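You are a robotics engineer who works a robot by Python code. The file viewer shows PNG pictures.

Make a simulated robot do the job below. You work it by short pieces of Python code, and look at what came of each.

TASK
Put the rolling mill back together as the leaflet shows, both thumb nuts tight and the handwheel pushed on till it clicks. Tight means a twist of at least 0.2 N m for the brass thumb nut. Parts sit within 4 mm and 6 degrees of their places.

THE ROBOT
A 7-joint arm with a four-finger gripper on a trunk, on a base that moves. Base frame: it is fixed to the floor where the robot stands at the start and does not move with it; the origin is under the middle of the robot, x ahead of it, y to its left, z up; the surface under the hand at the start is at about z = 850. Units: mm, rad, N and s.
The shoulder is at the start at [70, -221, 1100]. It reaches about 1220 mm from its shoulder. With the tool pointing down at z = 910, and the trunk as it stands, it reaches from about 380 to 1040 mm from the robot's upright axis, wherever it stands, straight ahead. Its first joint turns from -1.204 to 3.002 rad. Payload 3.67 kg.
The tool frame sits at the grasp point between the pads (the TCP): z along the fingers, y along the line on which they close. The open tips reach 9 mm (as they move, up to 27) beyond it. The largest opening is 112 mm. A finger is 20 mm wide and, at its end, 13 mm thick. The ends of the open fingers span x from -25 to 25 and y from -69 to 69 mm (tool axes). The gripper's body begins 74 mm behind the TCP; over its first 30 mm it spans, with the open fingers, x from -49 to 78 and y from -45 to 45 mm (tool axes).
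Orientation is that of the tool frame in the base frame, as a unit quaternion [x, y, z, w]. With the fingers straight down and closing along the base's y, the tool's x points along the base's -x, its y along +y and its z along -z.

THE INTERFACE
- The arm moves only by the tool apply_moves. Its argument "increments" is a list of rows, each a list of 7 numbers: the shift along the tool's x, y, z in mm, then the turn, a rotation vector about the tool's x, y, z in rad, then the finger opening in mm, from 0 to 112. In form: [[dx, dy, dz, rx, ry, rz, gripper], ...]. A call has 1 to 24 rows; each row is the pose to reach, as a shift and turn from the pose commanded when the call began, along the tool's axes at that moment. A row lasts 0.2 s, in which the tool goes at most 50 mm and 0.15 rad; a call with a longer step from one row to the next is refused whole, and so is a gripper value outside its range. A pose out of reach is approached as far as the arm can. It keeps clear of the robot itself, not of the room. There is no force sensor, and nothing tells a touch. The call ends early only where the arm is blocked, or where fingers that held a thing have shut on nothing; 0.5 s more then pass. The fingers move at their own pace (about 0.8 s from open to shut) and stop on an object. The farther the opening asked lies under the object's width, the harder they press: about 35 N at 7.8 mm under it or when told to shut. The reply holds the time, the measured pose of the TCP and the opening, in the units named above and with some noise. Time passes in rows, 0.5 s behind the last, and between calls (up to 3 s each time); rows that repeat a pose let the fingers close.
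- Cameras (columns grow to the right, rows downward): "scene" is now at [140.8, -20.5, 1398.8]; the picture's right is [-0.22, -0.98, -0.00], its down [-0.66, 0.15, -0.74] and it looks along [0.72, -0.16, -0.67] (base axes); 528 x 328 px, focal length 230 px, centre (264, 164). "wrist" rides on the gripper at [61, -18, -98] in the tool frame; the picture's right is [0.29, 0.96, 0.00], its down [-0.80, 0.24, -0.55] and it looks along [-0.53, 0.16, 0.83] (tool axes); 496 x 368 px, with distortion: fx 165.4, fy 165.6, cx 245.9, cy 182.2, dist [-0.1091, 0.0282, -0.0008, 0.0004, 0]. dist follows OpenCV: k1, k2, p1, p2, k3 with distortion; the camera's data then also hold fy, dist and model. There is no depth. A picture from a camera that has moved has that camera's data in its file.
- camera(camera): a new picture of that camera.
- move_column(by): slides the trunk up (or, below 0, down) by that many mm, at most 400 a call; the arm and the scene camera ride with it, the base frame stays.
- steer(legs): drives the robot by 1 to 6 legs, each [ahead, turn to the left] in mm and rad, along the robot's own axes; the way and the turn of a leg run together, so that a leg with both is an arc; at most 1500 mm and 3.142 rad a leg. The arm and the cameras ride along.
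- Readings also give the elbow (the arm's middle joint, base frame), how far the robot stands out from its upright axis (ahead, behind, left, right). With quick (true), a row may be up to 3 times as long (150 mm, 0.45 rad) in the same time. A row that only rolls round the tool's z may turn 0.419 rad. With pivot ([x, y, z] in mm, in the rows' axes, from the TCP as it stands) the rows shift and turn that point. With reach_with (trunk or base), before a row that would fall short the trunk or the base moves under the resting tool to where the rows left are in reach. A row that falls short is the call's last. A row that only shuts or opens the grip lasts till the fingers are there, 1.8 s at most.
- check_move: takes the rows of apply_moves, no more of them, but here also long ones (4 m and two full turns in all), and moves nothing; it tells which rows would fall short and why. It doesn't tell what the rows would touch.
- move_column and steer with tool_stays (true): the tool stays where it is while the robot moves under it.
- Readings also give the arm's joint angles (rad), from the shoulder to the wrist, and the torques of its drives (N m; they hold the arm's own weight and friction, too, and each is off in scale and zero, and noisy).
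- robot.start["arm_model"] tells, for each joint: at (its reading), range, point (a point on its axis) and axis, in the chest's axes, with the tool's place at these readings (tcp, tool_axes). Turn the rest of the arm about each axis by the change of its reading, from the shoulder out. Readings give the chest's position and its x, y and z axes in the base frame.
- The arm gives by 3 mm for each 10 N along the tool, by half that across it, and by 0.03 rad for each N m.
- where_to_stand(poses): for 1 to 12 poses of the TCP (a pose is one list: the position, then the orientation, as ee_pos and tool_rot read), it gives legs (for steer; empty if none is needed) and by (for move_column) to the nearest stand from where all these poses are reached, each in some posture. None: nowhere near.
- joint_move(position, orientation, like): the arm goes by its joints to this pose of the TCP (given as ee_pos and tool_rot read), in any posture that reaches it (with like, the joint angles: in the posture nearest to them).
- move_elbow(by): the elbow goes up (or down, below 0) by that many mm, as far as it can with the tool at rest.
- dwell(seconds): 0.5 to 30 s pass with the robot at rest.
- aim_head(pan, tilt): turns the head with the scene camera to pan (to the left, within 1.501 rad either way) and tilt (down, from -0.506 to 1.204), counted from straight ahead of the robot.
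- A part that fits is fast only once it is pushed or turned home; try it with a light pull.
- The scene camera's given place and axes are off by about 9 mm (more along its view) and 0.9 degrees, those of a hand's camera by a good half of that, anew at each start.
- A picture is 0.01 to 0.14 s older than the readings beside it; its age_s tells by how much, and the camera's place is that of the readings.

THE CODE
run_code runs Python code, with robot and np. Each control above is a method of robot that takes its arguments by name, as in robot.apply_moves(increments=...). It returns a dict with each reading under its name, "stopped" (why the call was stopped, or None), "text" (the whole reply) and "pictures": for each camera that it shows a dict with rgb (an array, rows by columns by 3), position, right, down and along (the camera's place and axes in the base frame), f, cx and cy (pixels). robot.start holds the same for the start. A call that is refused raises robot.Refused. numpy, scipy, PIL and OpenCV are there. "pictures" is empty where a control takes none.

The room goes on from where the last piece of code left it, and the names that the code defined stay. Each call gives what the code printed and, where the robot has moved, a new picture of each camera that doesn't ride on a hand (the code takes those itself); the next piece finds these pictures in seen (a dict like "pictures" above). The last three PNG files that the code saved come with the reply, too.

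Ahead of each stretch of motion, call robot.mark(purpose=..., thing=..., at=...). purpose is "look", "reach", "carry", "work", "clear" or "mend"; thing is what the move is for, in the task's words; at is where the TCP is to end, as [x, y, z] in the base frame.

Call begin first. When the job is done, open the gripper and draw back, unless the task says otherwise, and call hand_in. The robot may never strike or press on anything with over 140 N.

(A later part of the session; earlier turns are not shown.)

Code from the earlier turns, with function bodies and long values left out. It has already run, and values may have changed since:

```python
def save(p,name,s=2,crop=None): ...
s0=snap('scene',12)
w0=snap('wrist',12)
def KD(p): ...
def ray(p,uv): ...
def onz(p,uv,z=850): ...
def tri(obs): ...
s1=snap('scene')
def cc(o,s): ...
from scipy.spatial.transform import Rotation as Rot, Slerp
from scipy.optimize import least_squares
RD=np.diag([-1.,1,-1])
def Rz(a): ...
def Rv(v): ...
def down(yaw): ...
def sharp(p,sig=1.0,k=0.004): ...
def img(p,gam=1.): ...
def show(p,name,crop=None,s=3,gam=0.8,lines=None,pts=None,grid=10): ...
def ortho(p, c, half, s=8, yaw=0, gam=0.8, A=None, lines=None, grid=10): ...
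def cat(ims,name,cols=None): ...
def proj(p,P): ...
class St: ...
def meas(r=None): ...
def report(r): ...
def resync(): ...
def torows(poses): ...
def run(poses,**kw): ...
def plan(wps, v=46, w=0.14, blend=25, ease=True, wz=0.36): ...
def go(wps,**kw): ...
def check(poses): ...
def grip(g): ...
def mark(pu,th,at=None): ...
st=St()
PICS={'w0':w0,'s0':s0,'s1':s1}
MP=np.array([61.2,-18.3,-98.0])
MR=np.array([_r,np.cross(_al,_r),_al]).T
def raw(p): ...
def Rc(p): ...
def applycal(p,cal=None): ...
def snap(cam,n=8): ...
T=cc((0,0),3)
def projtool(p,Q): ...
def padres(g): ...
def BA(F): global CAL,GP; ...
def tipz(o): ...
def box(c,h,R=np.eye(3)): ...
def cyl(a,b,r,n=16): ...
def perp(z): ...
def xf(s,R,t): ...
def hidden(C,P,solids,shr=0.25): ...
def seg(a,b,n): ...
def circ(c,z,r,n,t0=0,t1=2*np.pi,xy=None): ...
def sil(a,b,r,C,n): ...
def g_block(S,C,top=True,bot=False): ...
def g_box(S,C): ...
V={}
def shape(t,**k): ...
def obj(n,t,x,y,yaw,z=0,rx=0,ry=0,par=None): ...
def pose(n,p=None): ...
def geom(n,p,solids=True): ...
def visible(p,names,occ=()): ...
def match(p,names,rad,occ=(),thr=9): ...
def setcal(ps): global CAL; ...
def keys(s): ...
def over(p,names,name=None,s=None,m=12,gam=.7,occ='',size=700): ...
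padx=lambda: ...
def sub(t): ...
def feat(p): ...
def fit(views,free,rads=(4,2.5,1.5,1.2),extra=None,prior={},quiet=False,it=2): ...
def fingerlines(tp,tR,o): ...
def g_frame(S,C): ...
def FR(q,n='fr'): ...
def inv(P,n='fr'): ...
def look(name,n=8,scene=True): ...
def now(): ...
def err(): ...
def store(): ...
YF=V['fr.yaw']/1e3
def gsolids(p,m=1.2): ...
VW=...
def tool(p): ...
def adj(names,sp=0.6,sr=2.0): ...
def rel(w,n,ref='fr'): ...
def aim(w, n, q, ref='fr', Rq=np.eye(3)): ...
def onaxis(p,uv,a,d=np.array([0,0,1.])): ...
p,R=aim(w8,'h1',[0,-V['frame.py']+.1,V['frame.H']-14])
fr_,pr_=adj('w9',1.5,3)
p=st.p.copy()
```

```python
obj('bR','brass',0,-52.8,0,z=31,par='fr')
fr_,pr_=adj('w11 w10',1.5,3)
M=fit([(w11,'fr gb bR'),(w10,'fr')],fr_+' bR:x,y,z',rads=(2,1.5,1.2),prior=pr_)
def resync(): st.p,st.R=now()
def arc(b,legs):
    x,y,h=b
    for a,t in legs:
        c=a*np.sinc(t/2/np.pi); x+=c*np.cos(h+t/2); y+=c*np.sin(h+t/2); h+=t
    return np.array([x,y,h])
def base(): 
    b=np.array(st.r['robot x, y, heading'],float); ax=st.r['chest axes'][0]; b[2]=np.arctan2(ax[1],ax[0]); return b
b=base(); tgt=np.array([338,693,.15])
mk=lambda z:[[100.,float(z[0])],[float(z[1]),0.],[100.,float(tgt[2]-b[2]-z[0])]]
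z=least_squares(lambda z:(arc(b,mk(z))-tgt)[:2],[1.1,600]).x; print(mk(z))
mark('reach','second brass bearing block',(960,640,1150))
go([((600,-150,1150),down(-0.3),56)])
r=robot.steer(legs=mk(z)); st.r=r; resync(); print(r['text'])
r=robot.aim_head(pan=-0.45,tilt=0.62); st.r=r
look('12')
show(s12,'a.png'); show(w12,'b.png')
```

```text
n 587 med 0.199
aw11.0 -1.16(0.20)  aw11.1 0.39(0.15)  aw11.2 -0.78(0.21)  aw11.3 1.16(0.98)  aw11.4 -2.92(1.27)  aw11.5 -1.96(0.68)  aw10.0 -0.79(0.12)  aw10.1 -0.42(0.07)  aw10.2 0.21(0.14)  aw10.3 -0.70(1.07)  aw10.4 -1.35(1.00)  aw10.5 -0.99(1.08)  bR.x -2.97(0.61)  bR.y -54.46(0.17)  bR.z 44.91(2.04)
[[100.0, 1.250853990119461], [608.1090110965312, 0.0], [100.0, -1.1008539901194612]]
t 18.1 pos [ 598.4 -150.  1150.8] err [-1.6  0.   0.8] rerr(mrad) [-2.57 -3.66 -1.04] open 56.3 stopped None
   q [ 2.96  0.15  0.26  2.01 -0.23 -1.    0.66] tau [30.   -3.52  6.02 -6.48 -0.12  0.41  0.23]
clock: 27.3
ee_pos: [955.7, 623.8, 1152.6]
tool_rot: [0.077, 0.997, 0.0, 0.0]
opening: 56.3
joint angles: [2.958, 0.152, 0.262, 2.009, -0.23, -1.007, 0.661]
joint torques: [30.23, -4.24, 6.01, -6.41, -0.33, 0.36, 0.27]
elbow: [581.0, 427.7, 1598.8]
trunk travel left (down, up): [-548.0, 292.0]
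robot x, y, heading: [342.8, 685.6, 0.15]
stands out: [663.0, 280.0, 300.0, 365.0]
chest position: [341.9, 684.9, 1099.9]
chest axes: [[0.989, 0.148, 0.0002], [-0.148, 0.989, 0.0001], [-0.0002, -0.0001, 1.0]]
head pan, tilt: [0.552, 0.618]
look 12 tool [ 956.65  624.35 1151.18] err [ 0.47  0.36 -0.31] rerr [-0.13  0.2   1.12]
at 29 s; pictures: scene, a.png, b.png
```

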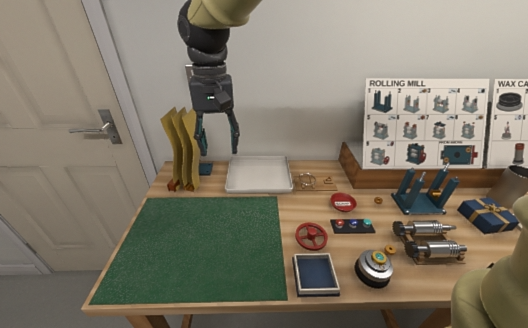

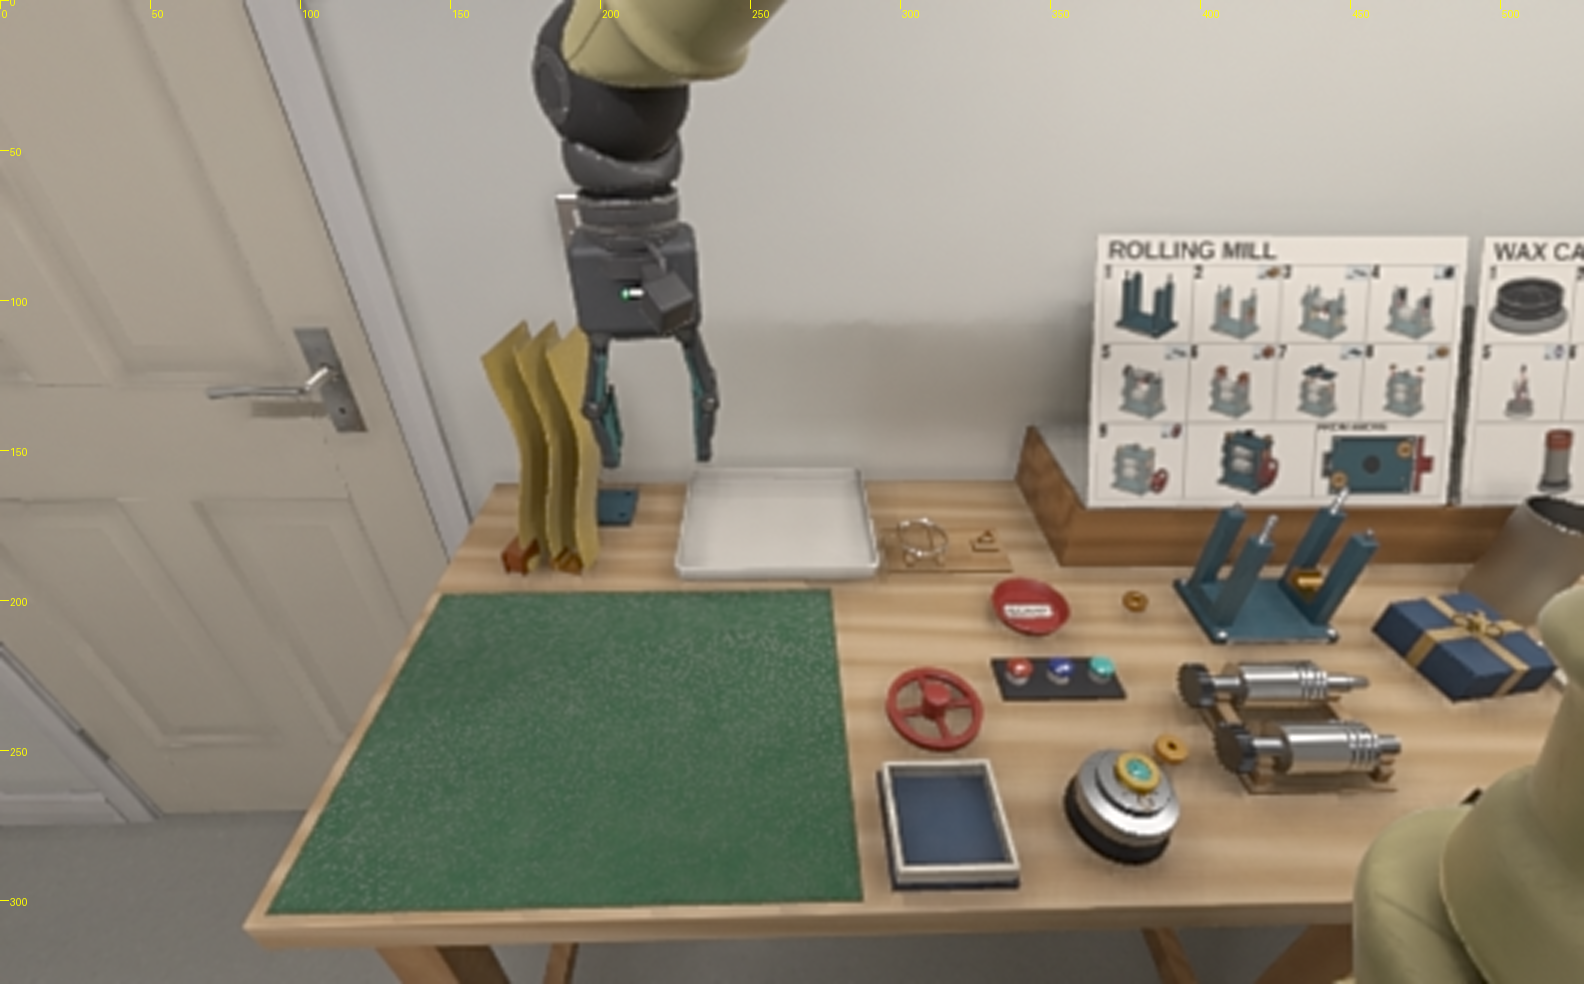

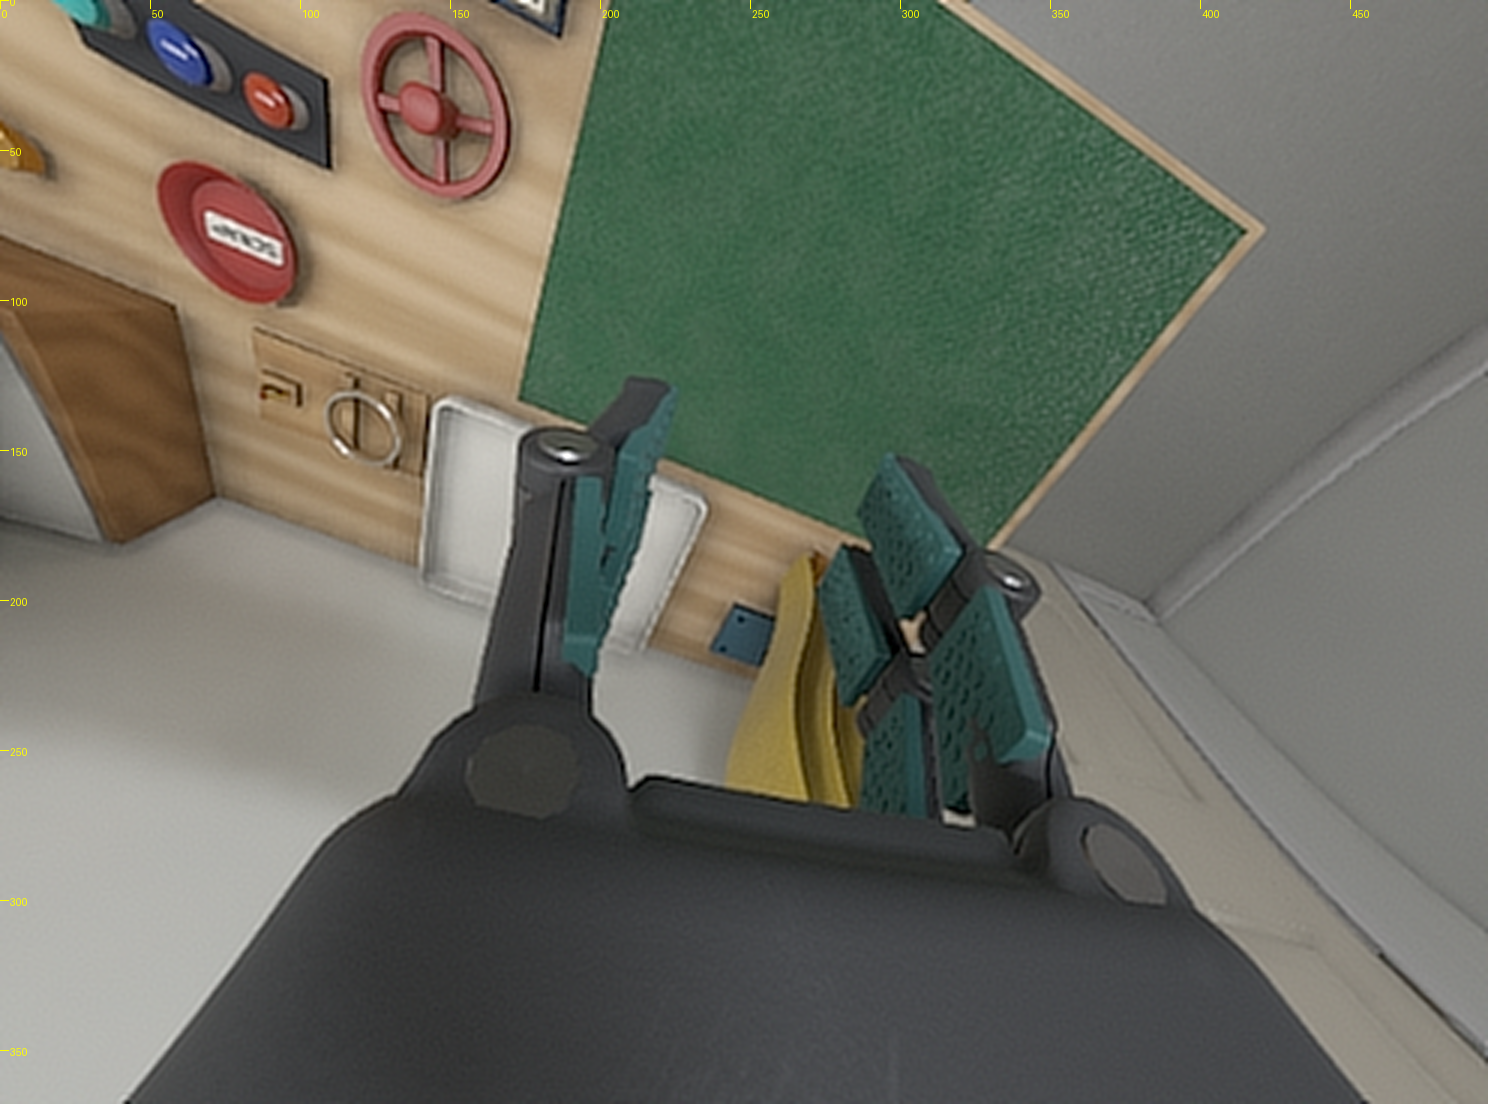

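```python
shape('bR',x=0,y=-52.8,z=31)
fr_,pr_=adj('s12',5,8)
M=fit([(s12,'fr gb')],fr_,rads=(3,2,1.2),prior=pr_)
cat([over(s12,'fr bR',size=800),show(s12,None,(155,140,225,200),11,gam=.7)],'a.png'); show(s12,'b.png',(360,75,495,172),11)
cat([show(w12,None,(225,170,305,275),8,gam=.7),over(w11,'bR',occ='fr')],'c.png')
```

```text
n 416 med 0.156
as12.0 -2.27(3.32)  as12.1 -1.54(2.24)  as12.2 -1.80(3.19)  as12.3 -2.41(3.16)  as12.4 2.11(3.71)  as12.5 3.37(3.08)
at 29 s; pictures: a.png, b.png, c.png
```

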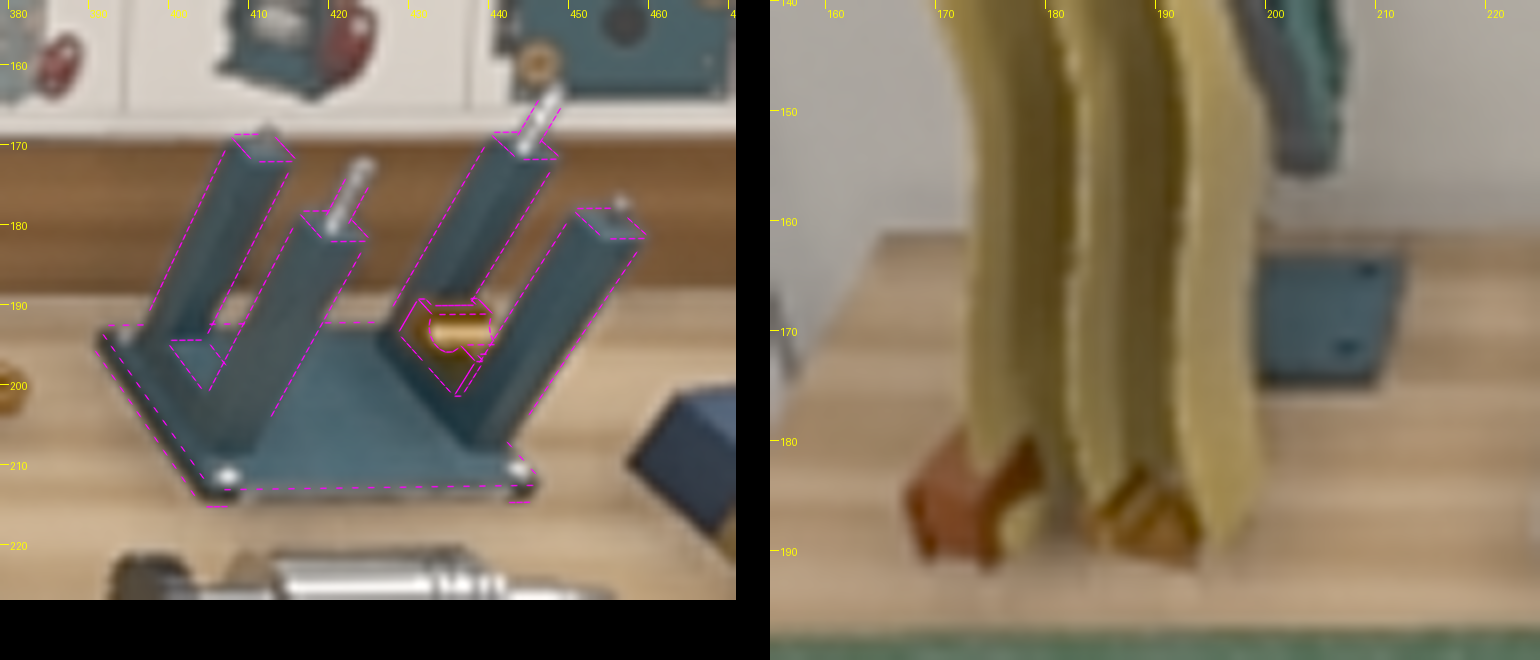

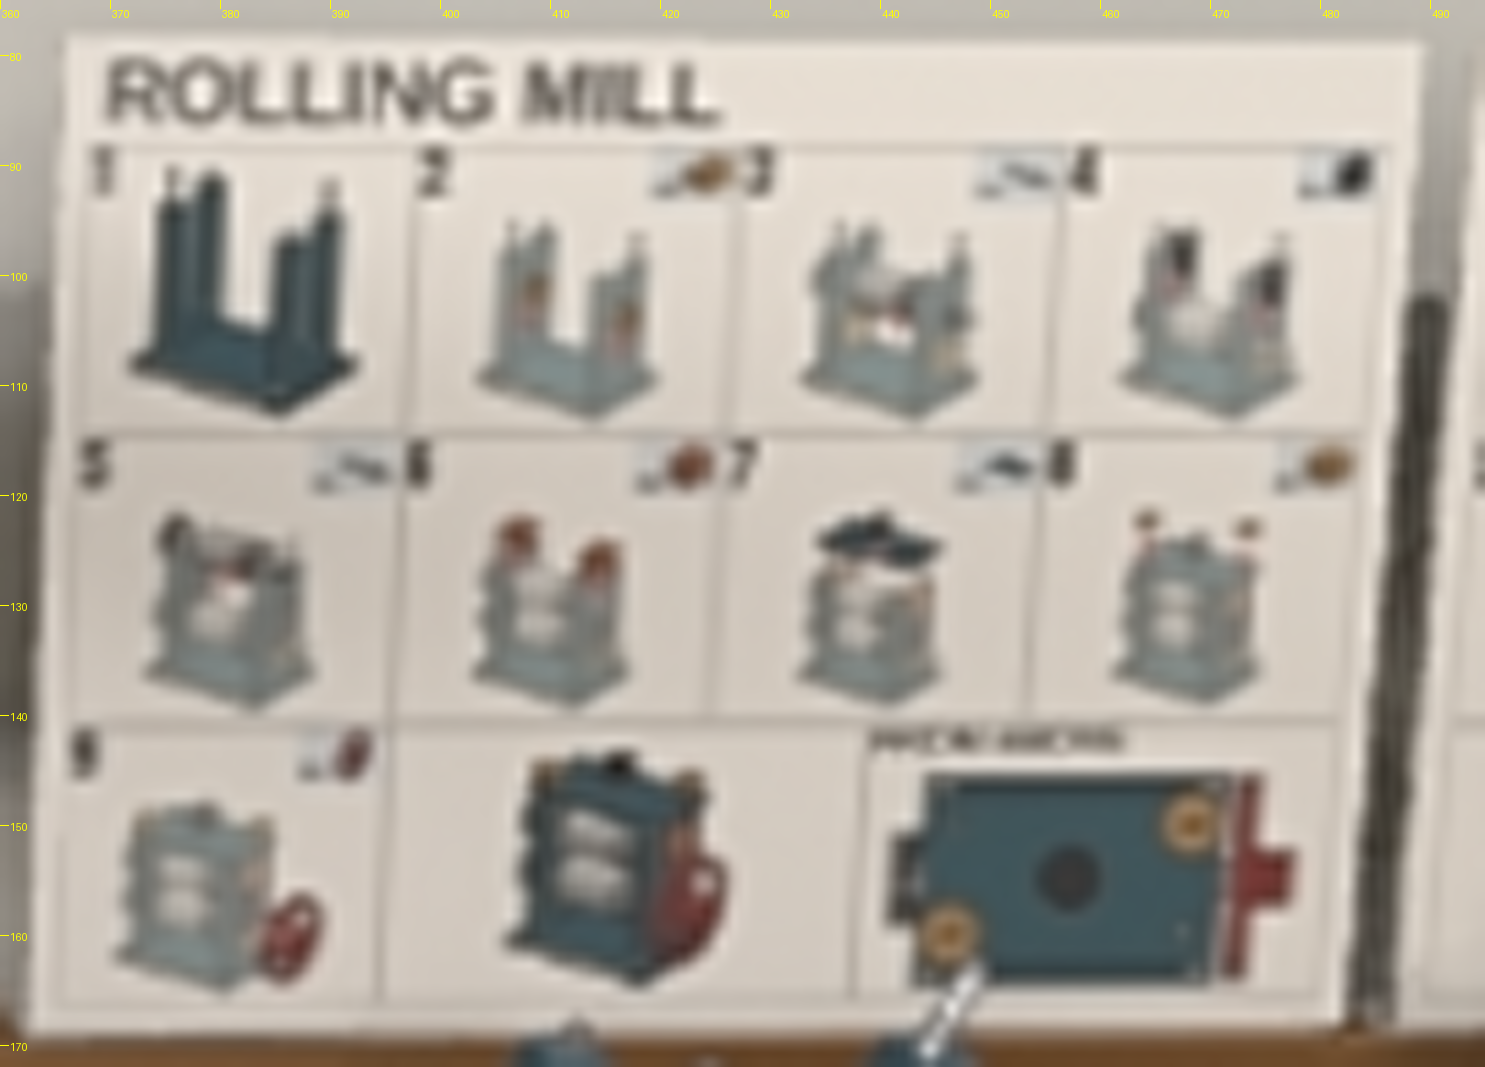

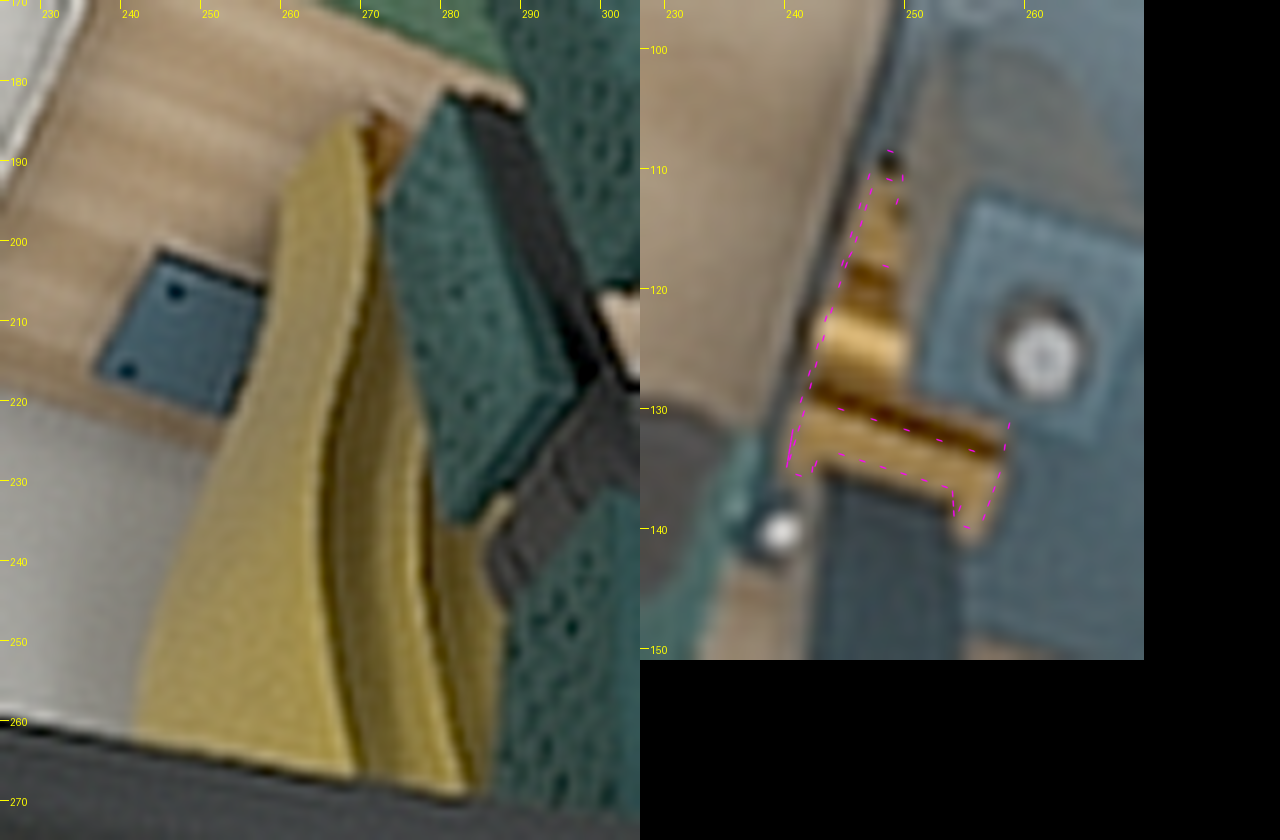

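```python
YB=-0.28; RB=Rz(YB)
def B(n,u,z): return RB@np.array([n,u,z],float)
def toB(P): return np.array(P)@RB
Y1=cc((235,60),16); Z=cc((155-770/11,140),11)
for k,v in dict(topLf=[(s1,Y1(342,165)),(s12,T(482,357))],topLb=[(s1,Y1(588,130)),(s12,T(527,319))],topMb=[(s1,Y1(655,148)),(s12,T(555,320))],topRf=[(s1,Y1(497,195)),(s12,T(546,358))],botRf=[(s1,Y1(400,972)),(s12,Z(1215,543)),(w12,(268.5,184))],plFR=[(s1,Y1(632,930)),(s12,Z(1380,385)),(w12,(245,201.5))]).items():
    X,e=tri(v); print(k,toB(X),e)
print('red',toB(onz(s12,Z(975,505),865)),'brass',toB(onz(s12,Z(1150,520),860)),'wall',toB(onz(s12,Z(900,232))),toB(onz(w12,T(217,497))),'tray',toB(onz(s12,T(678,575))),toB(onz(w12,T(706,503),870)))
mark('reach','second brass bearing block',B(790,1010,960))
Rt=Rz(YB)@Rv([0,-0.25,0])@RD
pl=plan([(B(790,1010,960),Rt,70)]); check(pl)
```

```text
topLf [ 962.37 1080.99 1100.27] [0.9799046209397853, 0.9799046209398061]
topLb [1060.63 1063.11 1101.48] [0.5445777331784922, 0.5445777331785187]
topMb [1061.63 1031.08 1100.63] [0.023883951136354137, 0.023883951136115397]
topRf [ 973.06 1017.31 1097.99] [4.101837517227943, 4.101837517227864]
botRf [912.77 999.51 848.59] [3.4689700695251022, 1.9758966832469458, 2.0263892727476347]
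plFR [995.32 962.33 852.66] [1.860291579117139, 3.680164540831859, 1.9058417191270174]
red [ 911.3  1075.76  865.  ] brass [ 909.69 1019.79  860.  ] wall [1086.88 1161.15  850.  ] [1109.05  428.6   850.  ] tray [897.54 889.07 850.  ] [890.81 887.69 870.  ]
8 rows: every row is in reach
at 29 s; pictures: scene
```

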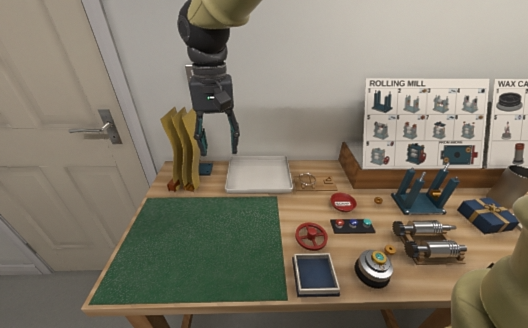

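```python
Rt=Rz(YB)@Rv([0,-0.3,0])@RD
go([(B(810,1035,935),Rt,90)])
look('13')
show(w13,'a.png'); show(w13,'b.png',(180,130,350,280),8,gam=.6)
```

```text
t 32.6 pos [1065.6  773.1  934.3] err [ 1.12  2.26 -0.7 ] rerr(mrad) [-1.97  2.2  -0.45] open 89.8 stopped None
   q [ 2.48  0.03  0.49  1.9  -0.96 -0.66  1.57] tau [46.73  4.08  8.48 -3.2  -0.2   0.49  0.26]
look 13 tool [1064.87  773.21  934.71] err [ 0.39  2.37 -0.29] rerr [-2.7   3.02  3.25]
at 33 s; pictures: scene, a.png, b.png
```

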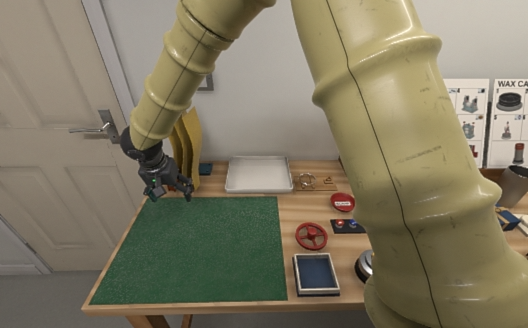

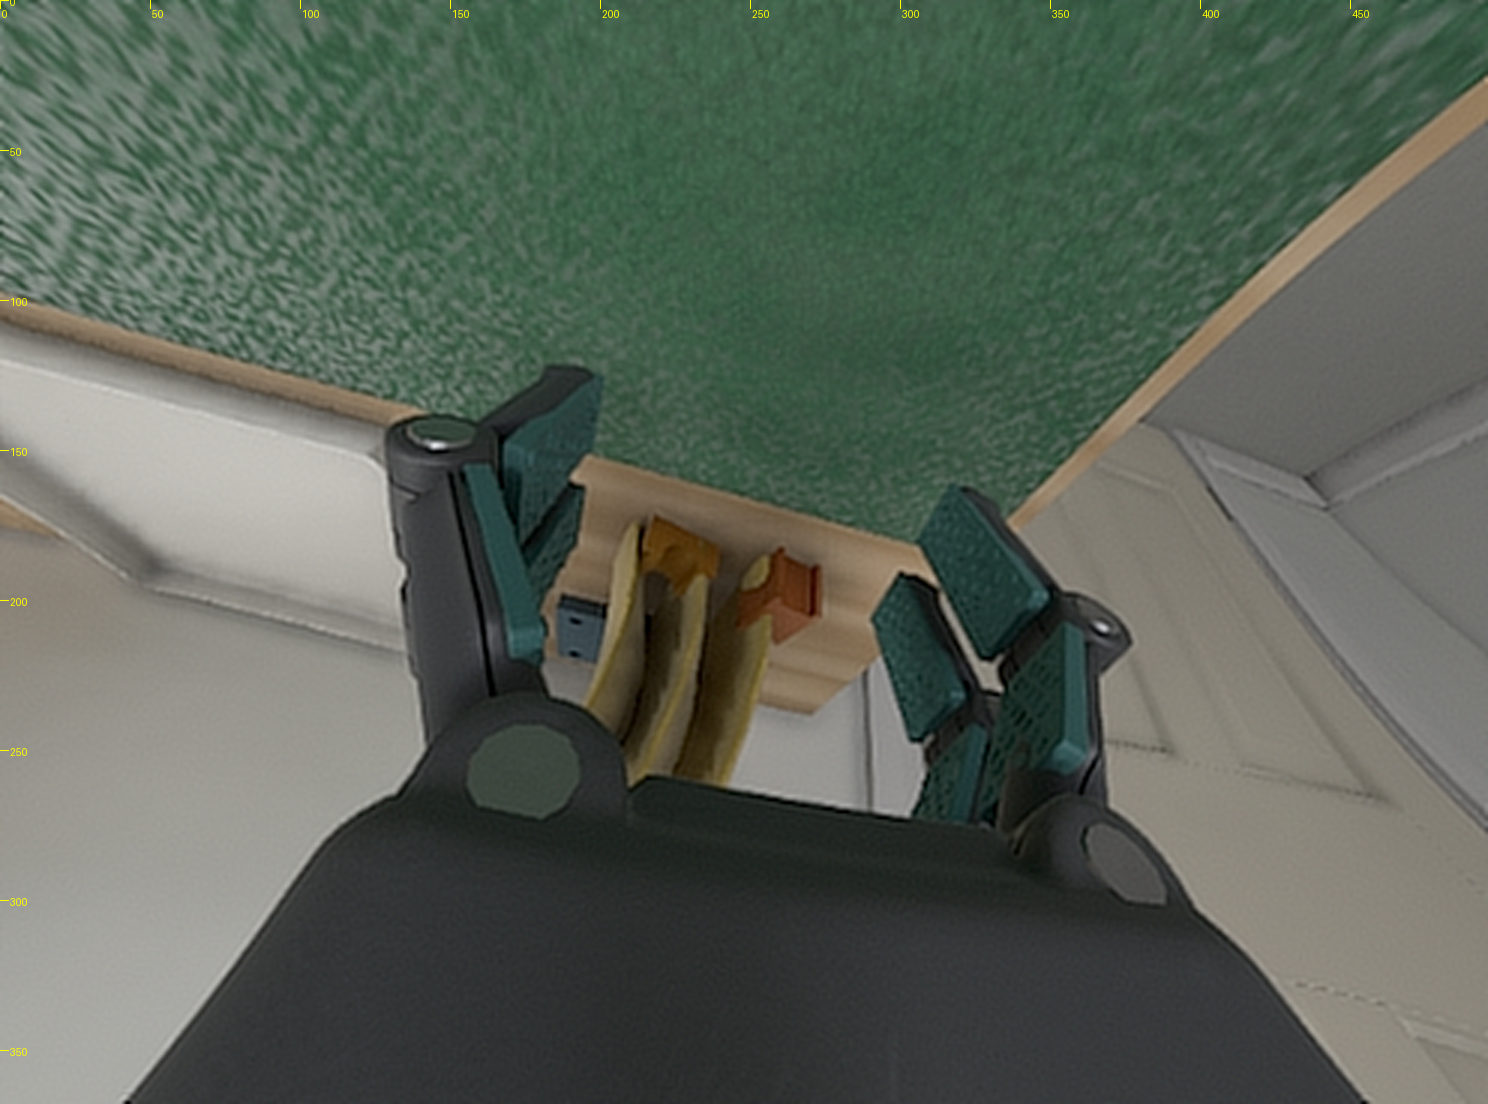

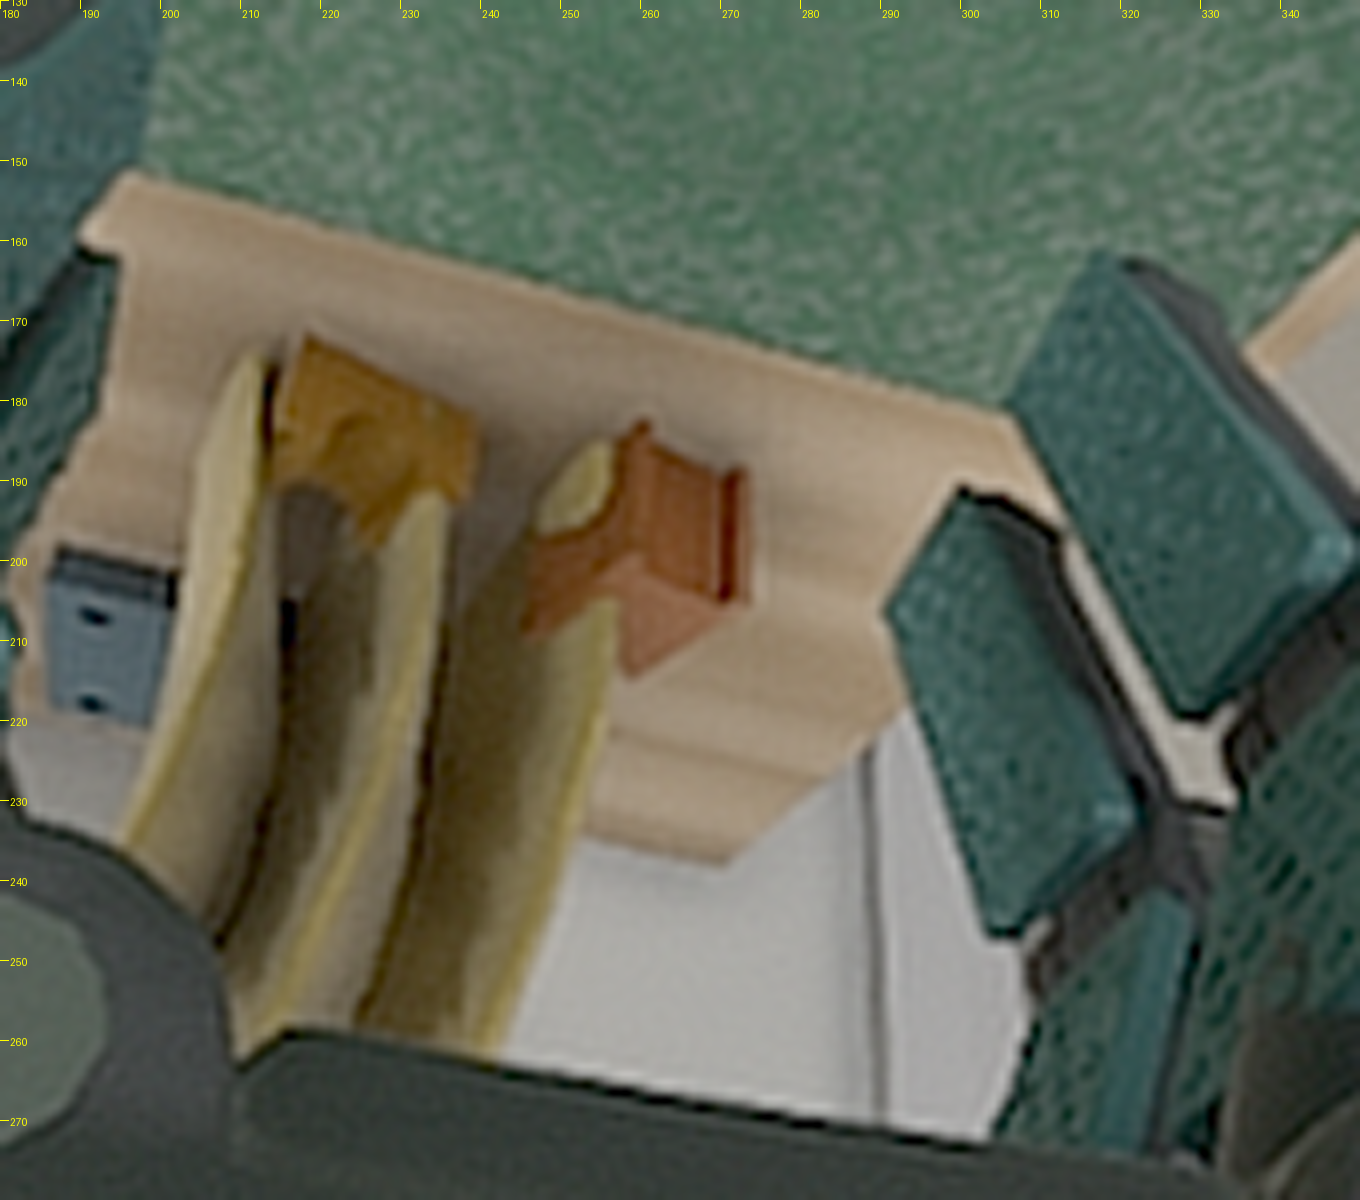

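```python
Q=cc((180,130),8)
a,b=onz(w13,Q(306,330)),onz(w13,Q(478,418)); print(toB(a),toB(b),np.linalg.norm(a-b))
d=(b-a)/np.linalg.norm(b-a); c=(a+b)/2+13*np.array([d[1],-d[0],0])
obj('br2','brass',c[0],c[1],np.arctan2(d[1],d[0])); print(toB(c),sub('br2'))
a,b=onz(w13,Q(636,420)),onz(w13,Q(750,470)); print(toB(a),toB(b),np.linalg.norm(a-b),onaxis(w13,Q(748,602),b))
d=(b-a)/np.linalg.norm(b-a); c=(a+b)/2+18.7*np.array([d[1],-d[0],0])
shape('red',h=onaxis(w13,Q(748,602),b)[0])
obj('rd2','red',c[0],c[1],np.arctan2(d[1],d[0])-np.pi/2); print(toB(c),sub('rd2'))
I0=over(w13,'br2 rd2',size=780)
M=fit([(w13,'br2 rd2')],'br2 rd2 red:h',rads=(1.5,1.2))
cat([I0,over(w13,'br2 rd2',size=780),over(s12,'br2 rd2',size=600)],'a.png',2)
```

```text
[ 902.6  1008.22  850.  ] [ 913.57 1043.4   850.  ] 36.84711340977468
[ 920.5  1021.94  850.  ] {'x': 1167.0668872150898, 'y': 727.7587158540564, 'z': 0.0, 'yaw': 988.4798939691746, 'rx': 0.0, 'ry': 0.0}
[ 901.93 1070.95  850.  ] [ 906.94 1096.09  850.  ] 25.629787241728874 (np.float64(29.86834310586542), np.float64(0.16563370594732685))
[ 922.78 1079.87  850.  ] {'x': 1185.265719964029, 'y': 782.7958540566361, 'z': 0.0, 'yaw': -476.6310807068563, 'rx': 0.0, 'ry': 0.0}
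n 147 med 0.227
br2.x 1167.08(0.33)  br2.y 727.67(0.27)  br2.yaw 957.69(17.01)  rd2.x 1184.24(0.33)  rd2.y 782.68(0.20)  rd2.yaw -533.82(15.37)  red.h 29.85(0.33)
at 33 s; pictures: a.png
```

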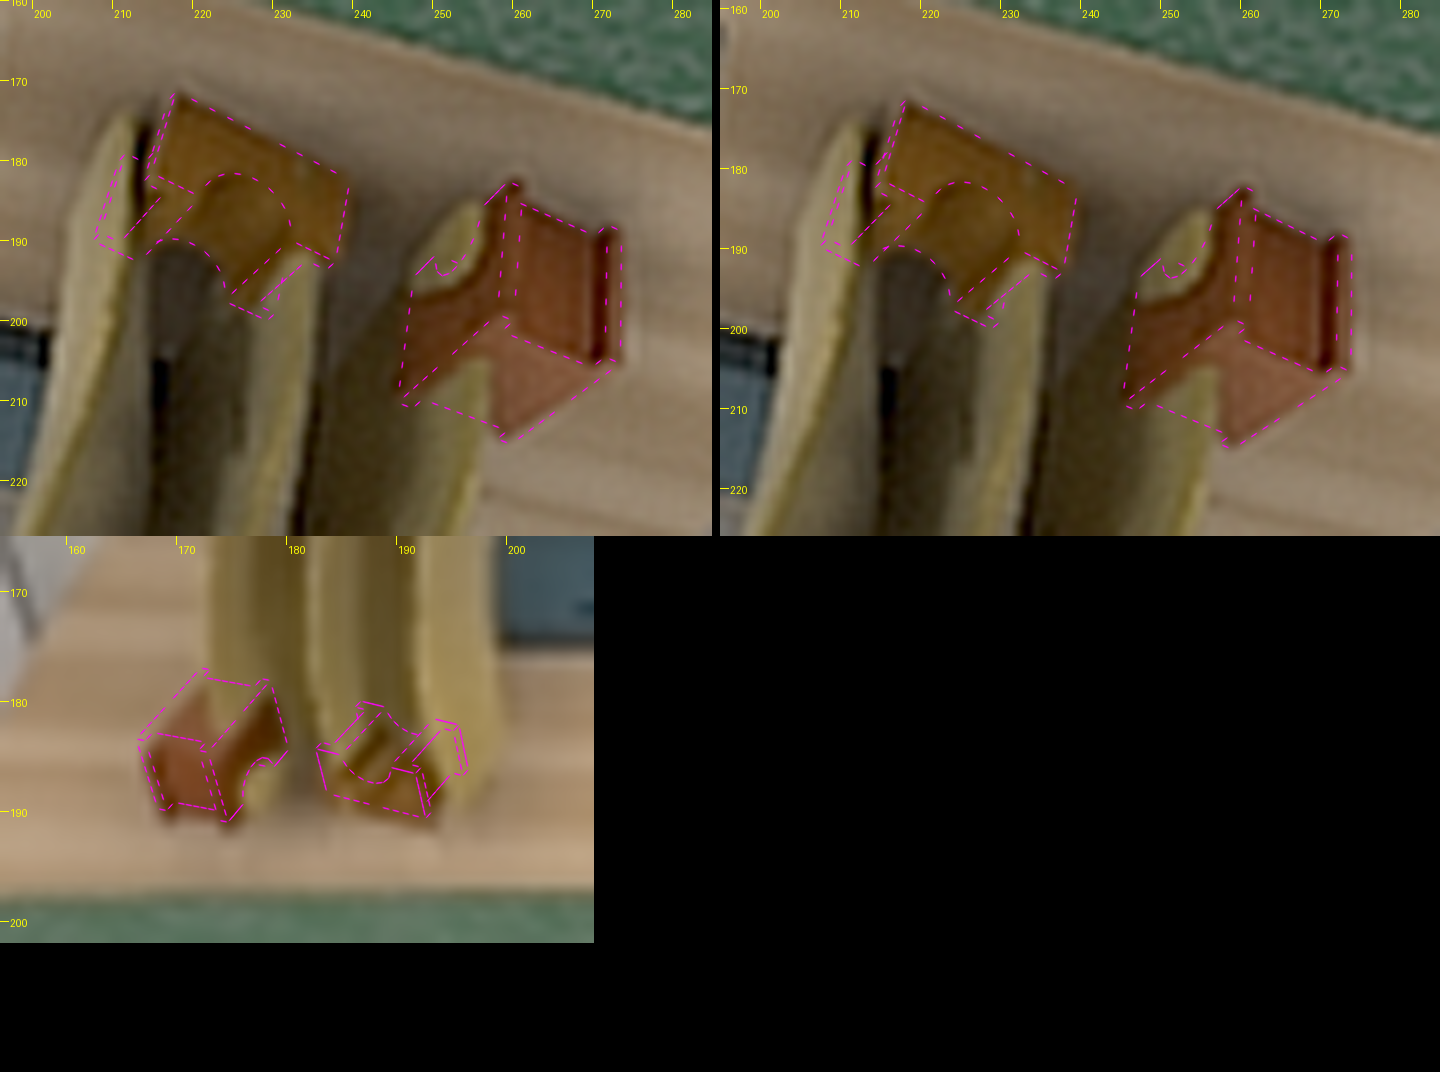

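```python
mark('reach','second brass bearing block',(1167,727.7,885))
go([(B(845,1022,918),down(0.97),46),(B(882,1022,918),None,None,12)])
look('14')
show(w14,'a.png',gam=.6); cat([show(s,None,(130,90,220,210),8) for s in (s12,s14)],'b.png')
```

```text
t 36.0 pos [1130.6  738.9  919.6] err [0.51 0.45 1.6 ] rerr(mrad) [ 0.84  2.7  -6.91] open 45.8 stopped None
   q [ 2.15  0.36  0.79  1.64 -0.98 -1.07  0.08] tau [57.78 -2.55 13.63 -2.17 -0.23  0.41  0.44]
look 14 tool [1131.54  738.76  917.21] err [ 1.45  0.31 -0.79] rerr [ 1.46  4.11 -5.55]
at 36 s; pictures: scene, a.png, b.png
```

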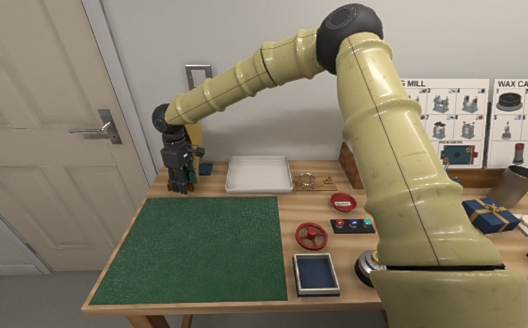

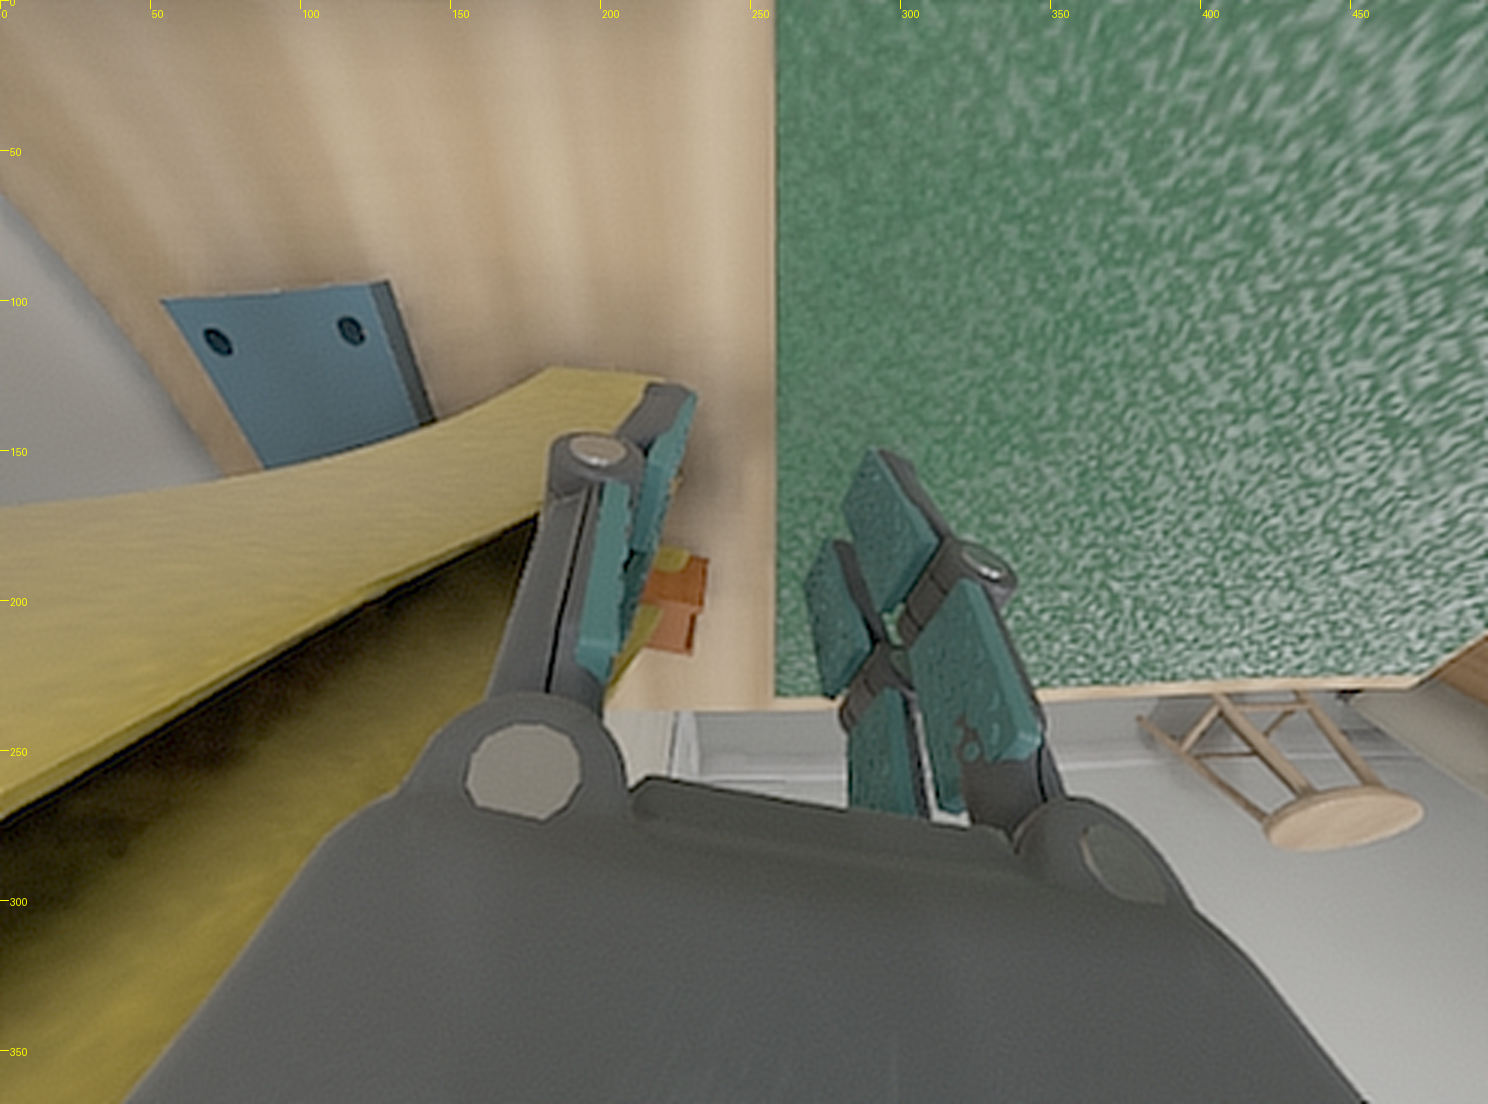

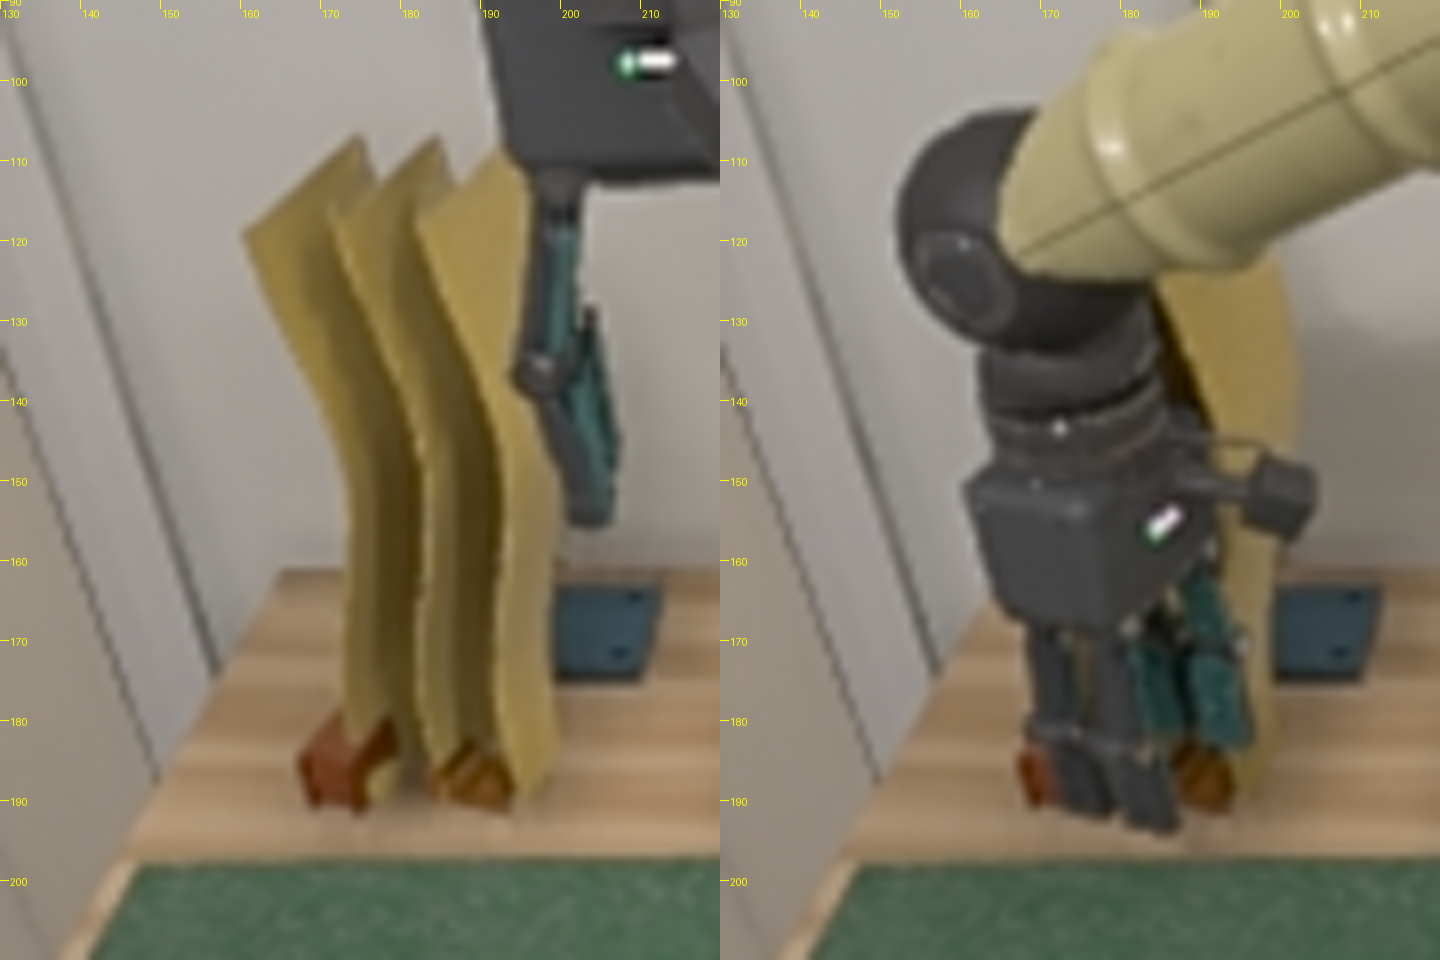

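```python
go([(B(892,1022,918),None,None,6)])
look('15')
cat([show(w,None,(100,90,300,290),4,gam=.6) for w in (w14,w15)],'a.png'); cat([show(s,None,(150,110,220,210),9) for s in (s14,s15)],'b.png')
```

```text
t 37.2 pos [1139.1  736.1  916.4] err [-0.6   0.41 -1.6 ] rerr(mrad) [ 0.84  2.7  -6.91] open 45.8 stopped None
   q [ 2.15  0.36  0.79  1.62 -0.98 -1.08  0.07] tau [58.91 -3.8  14.41 -1.64 -0.22  0.5   0.35]
look 15 tool [1140.57  735.71  918.42] err [0.88 0.02 0.42] rerr [ 0.95  1.79 -5.73]
at 37 s; pictures: scene, a.png, b.png
```

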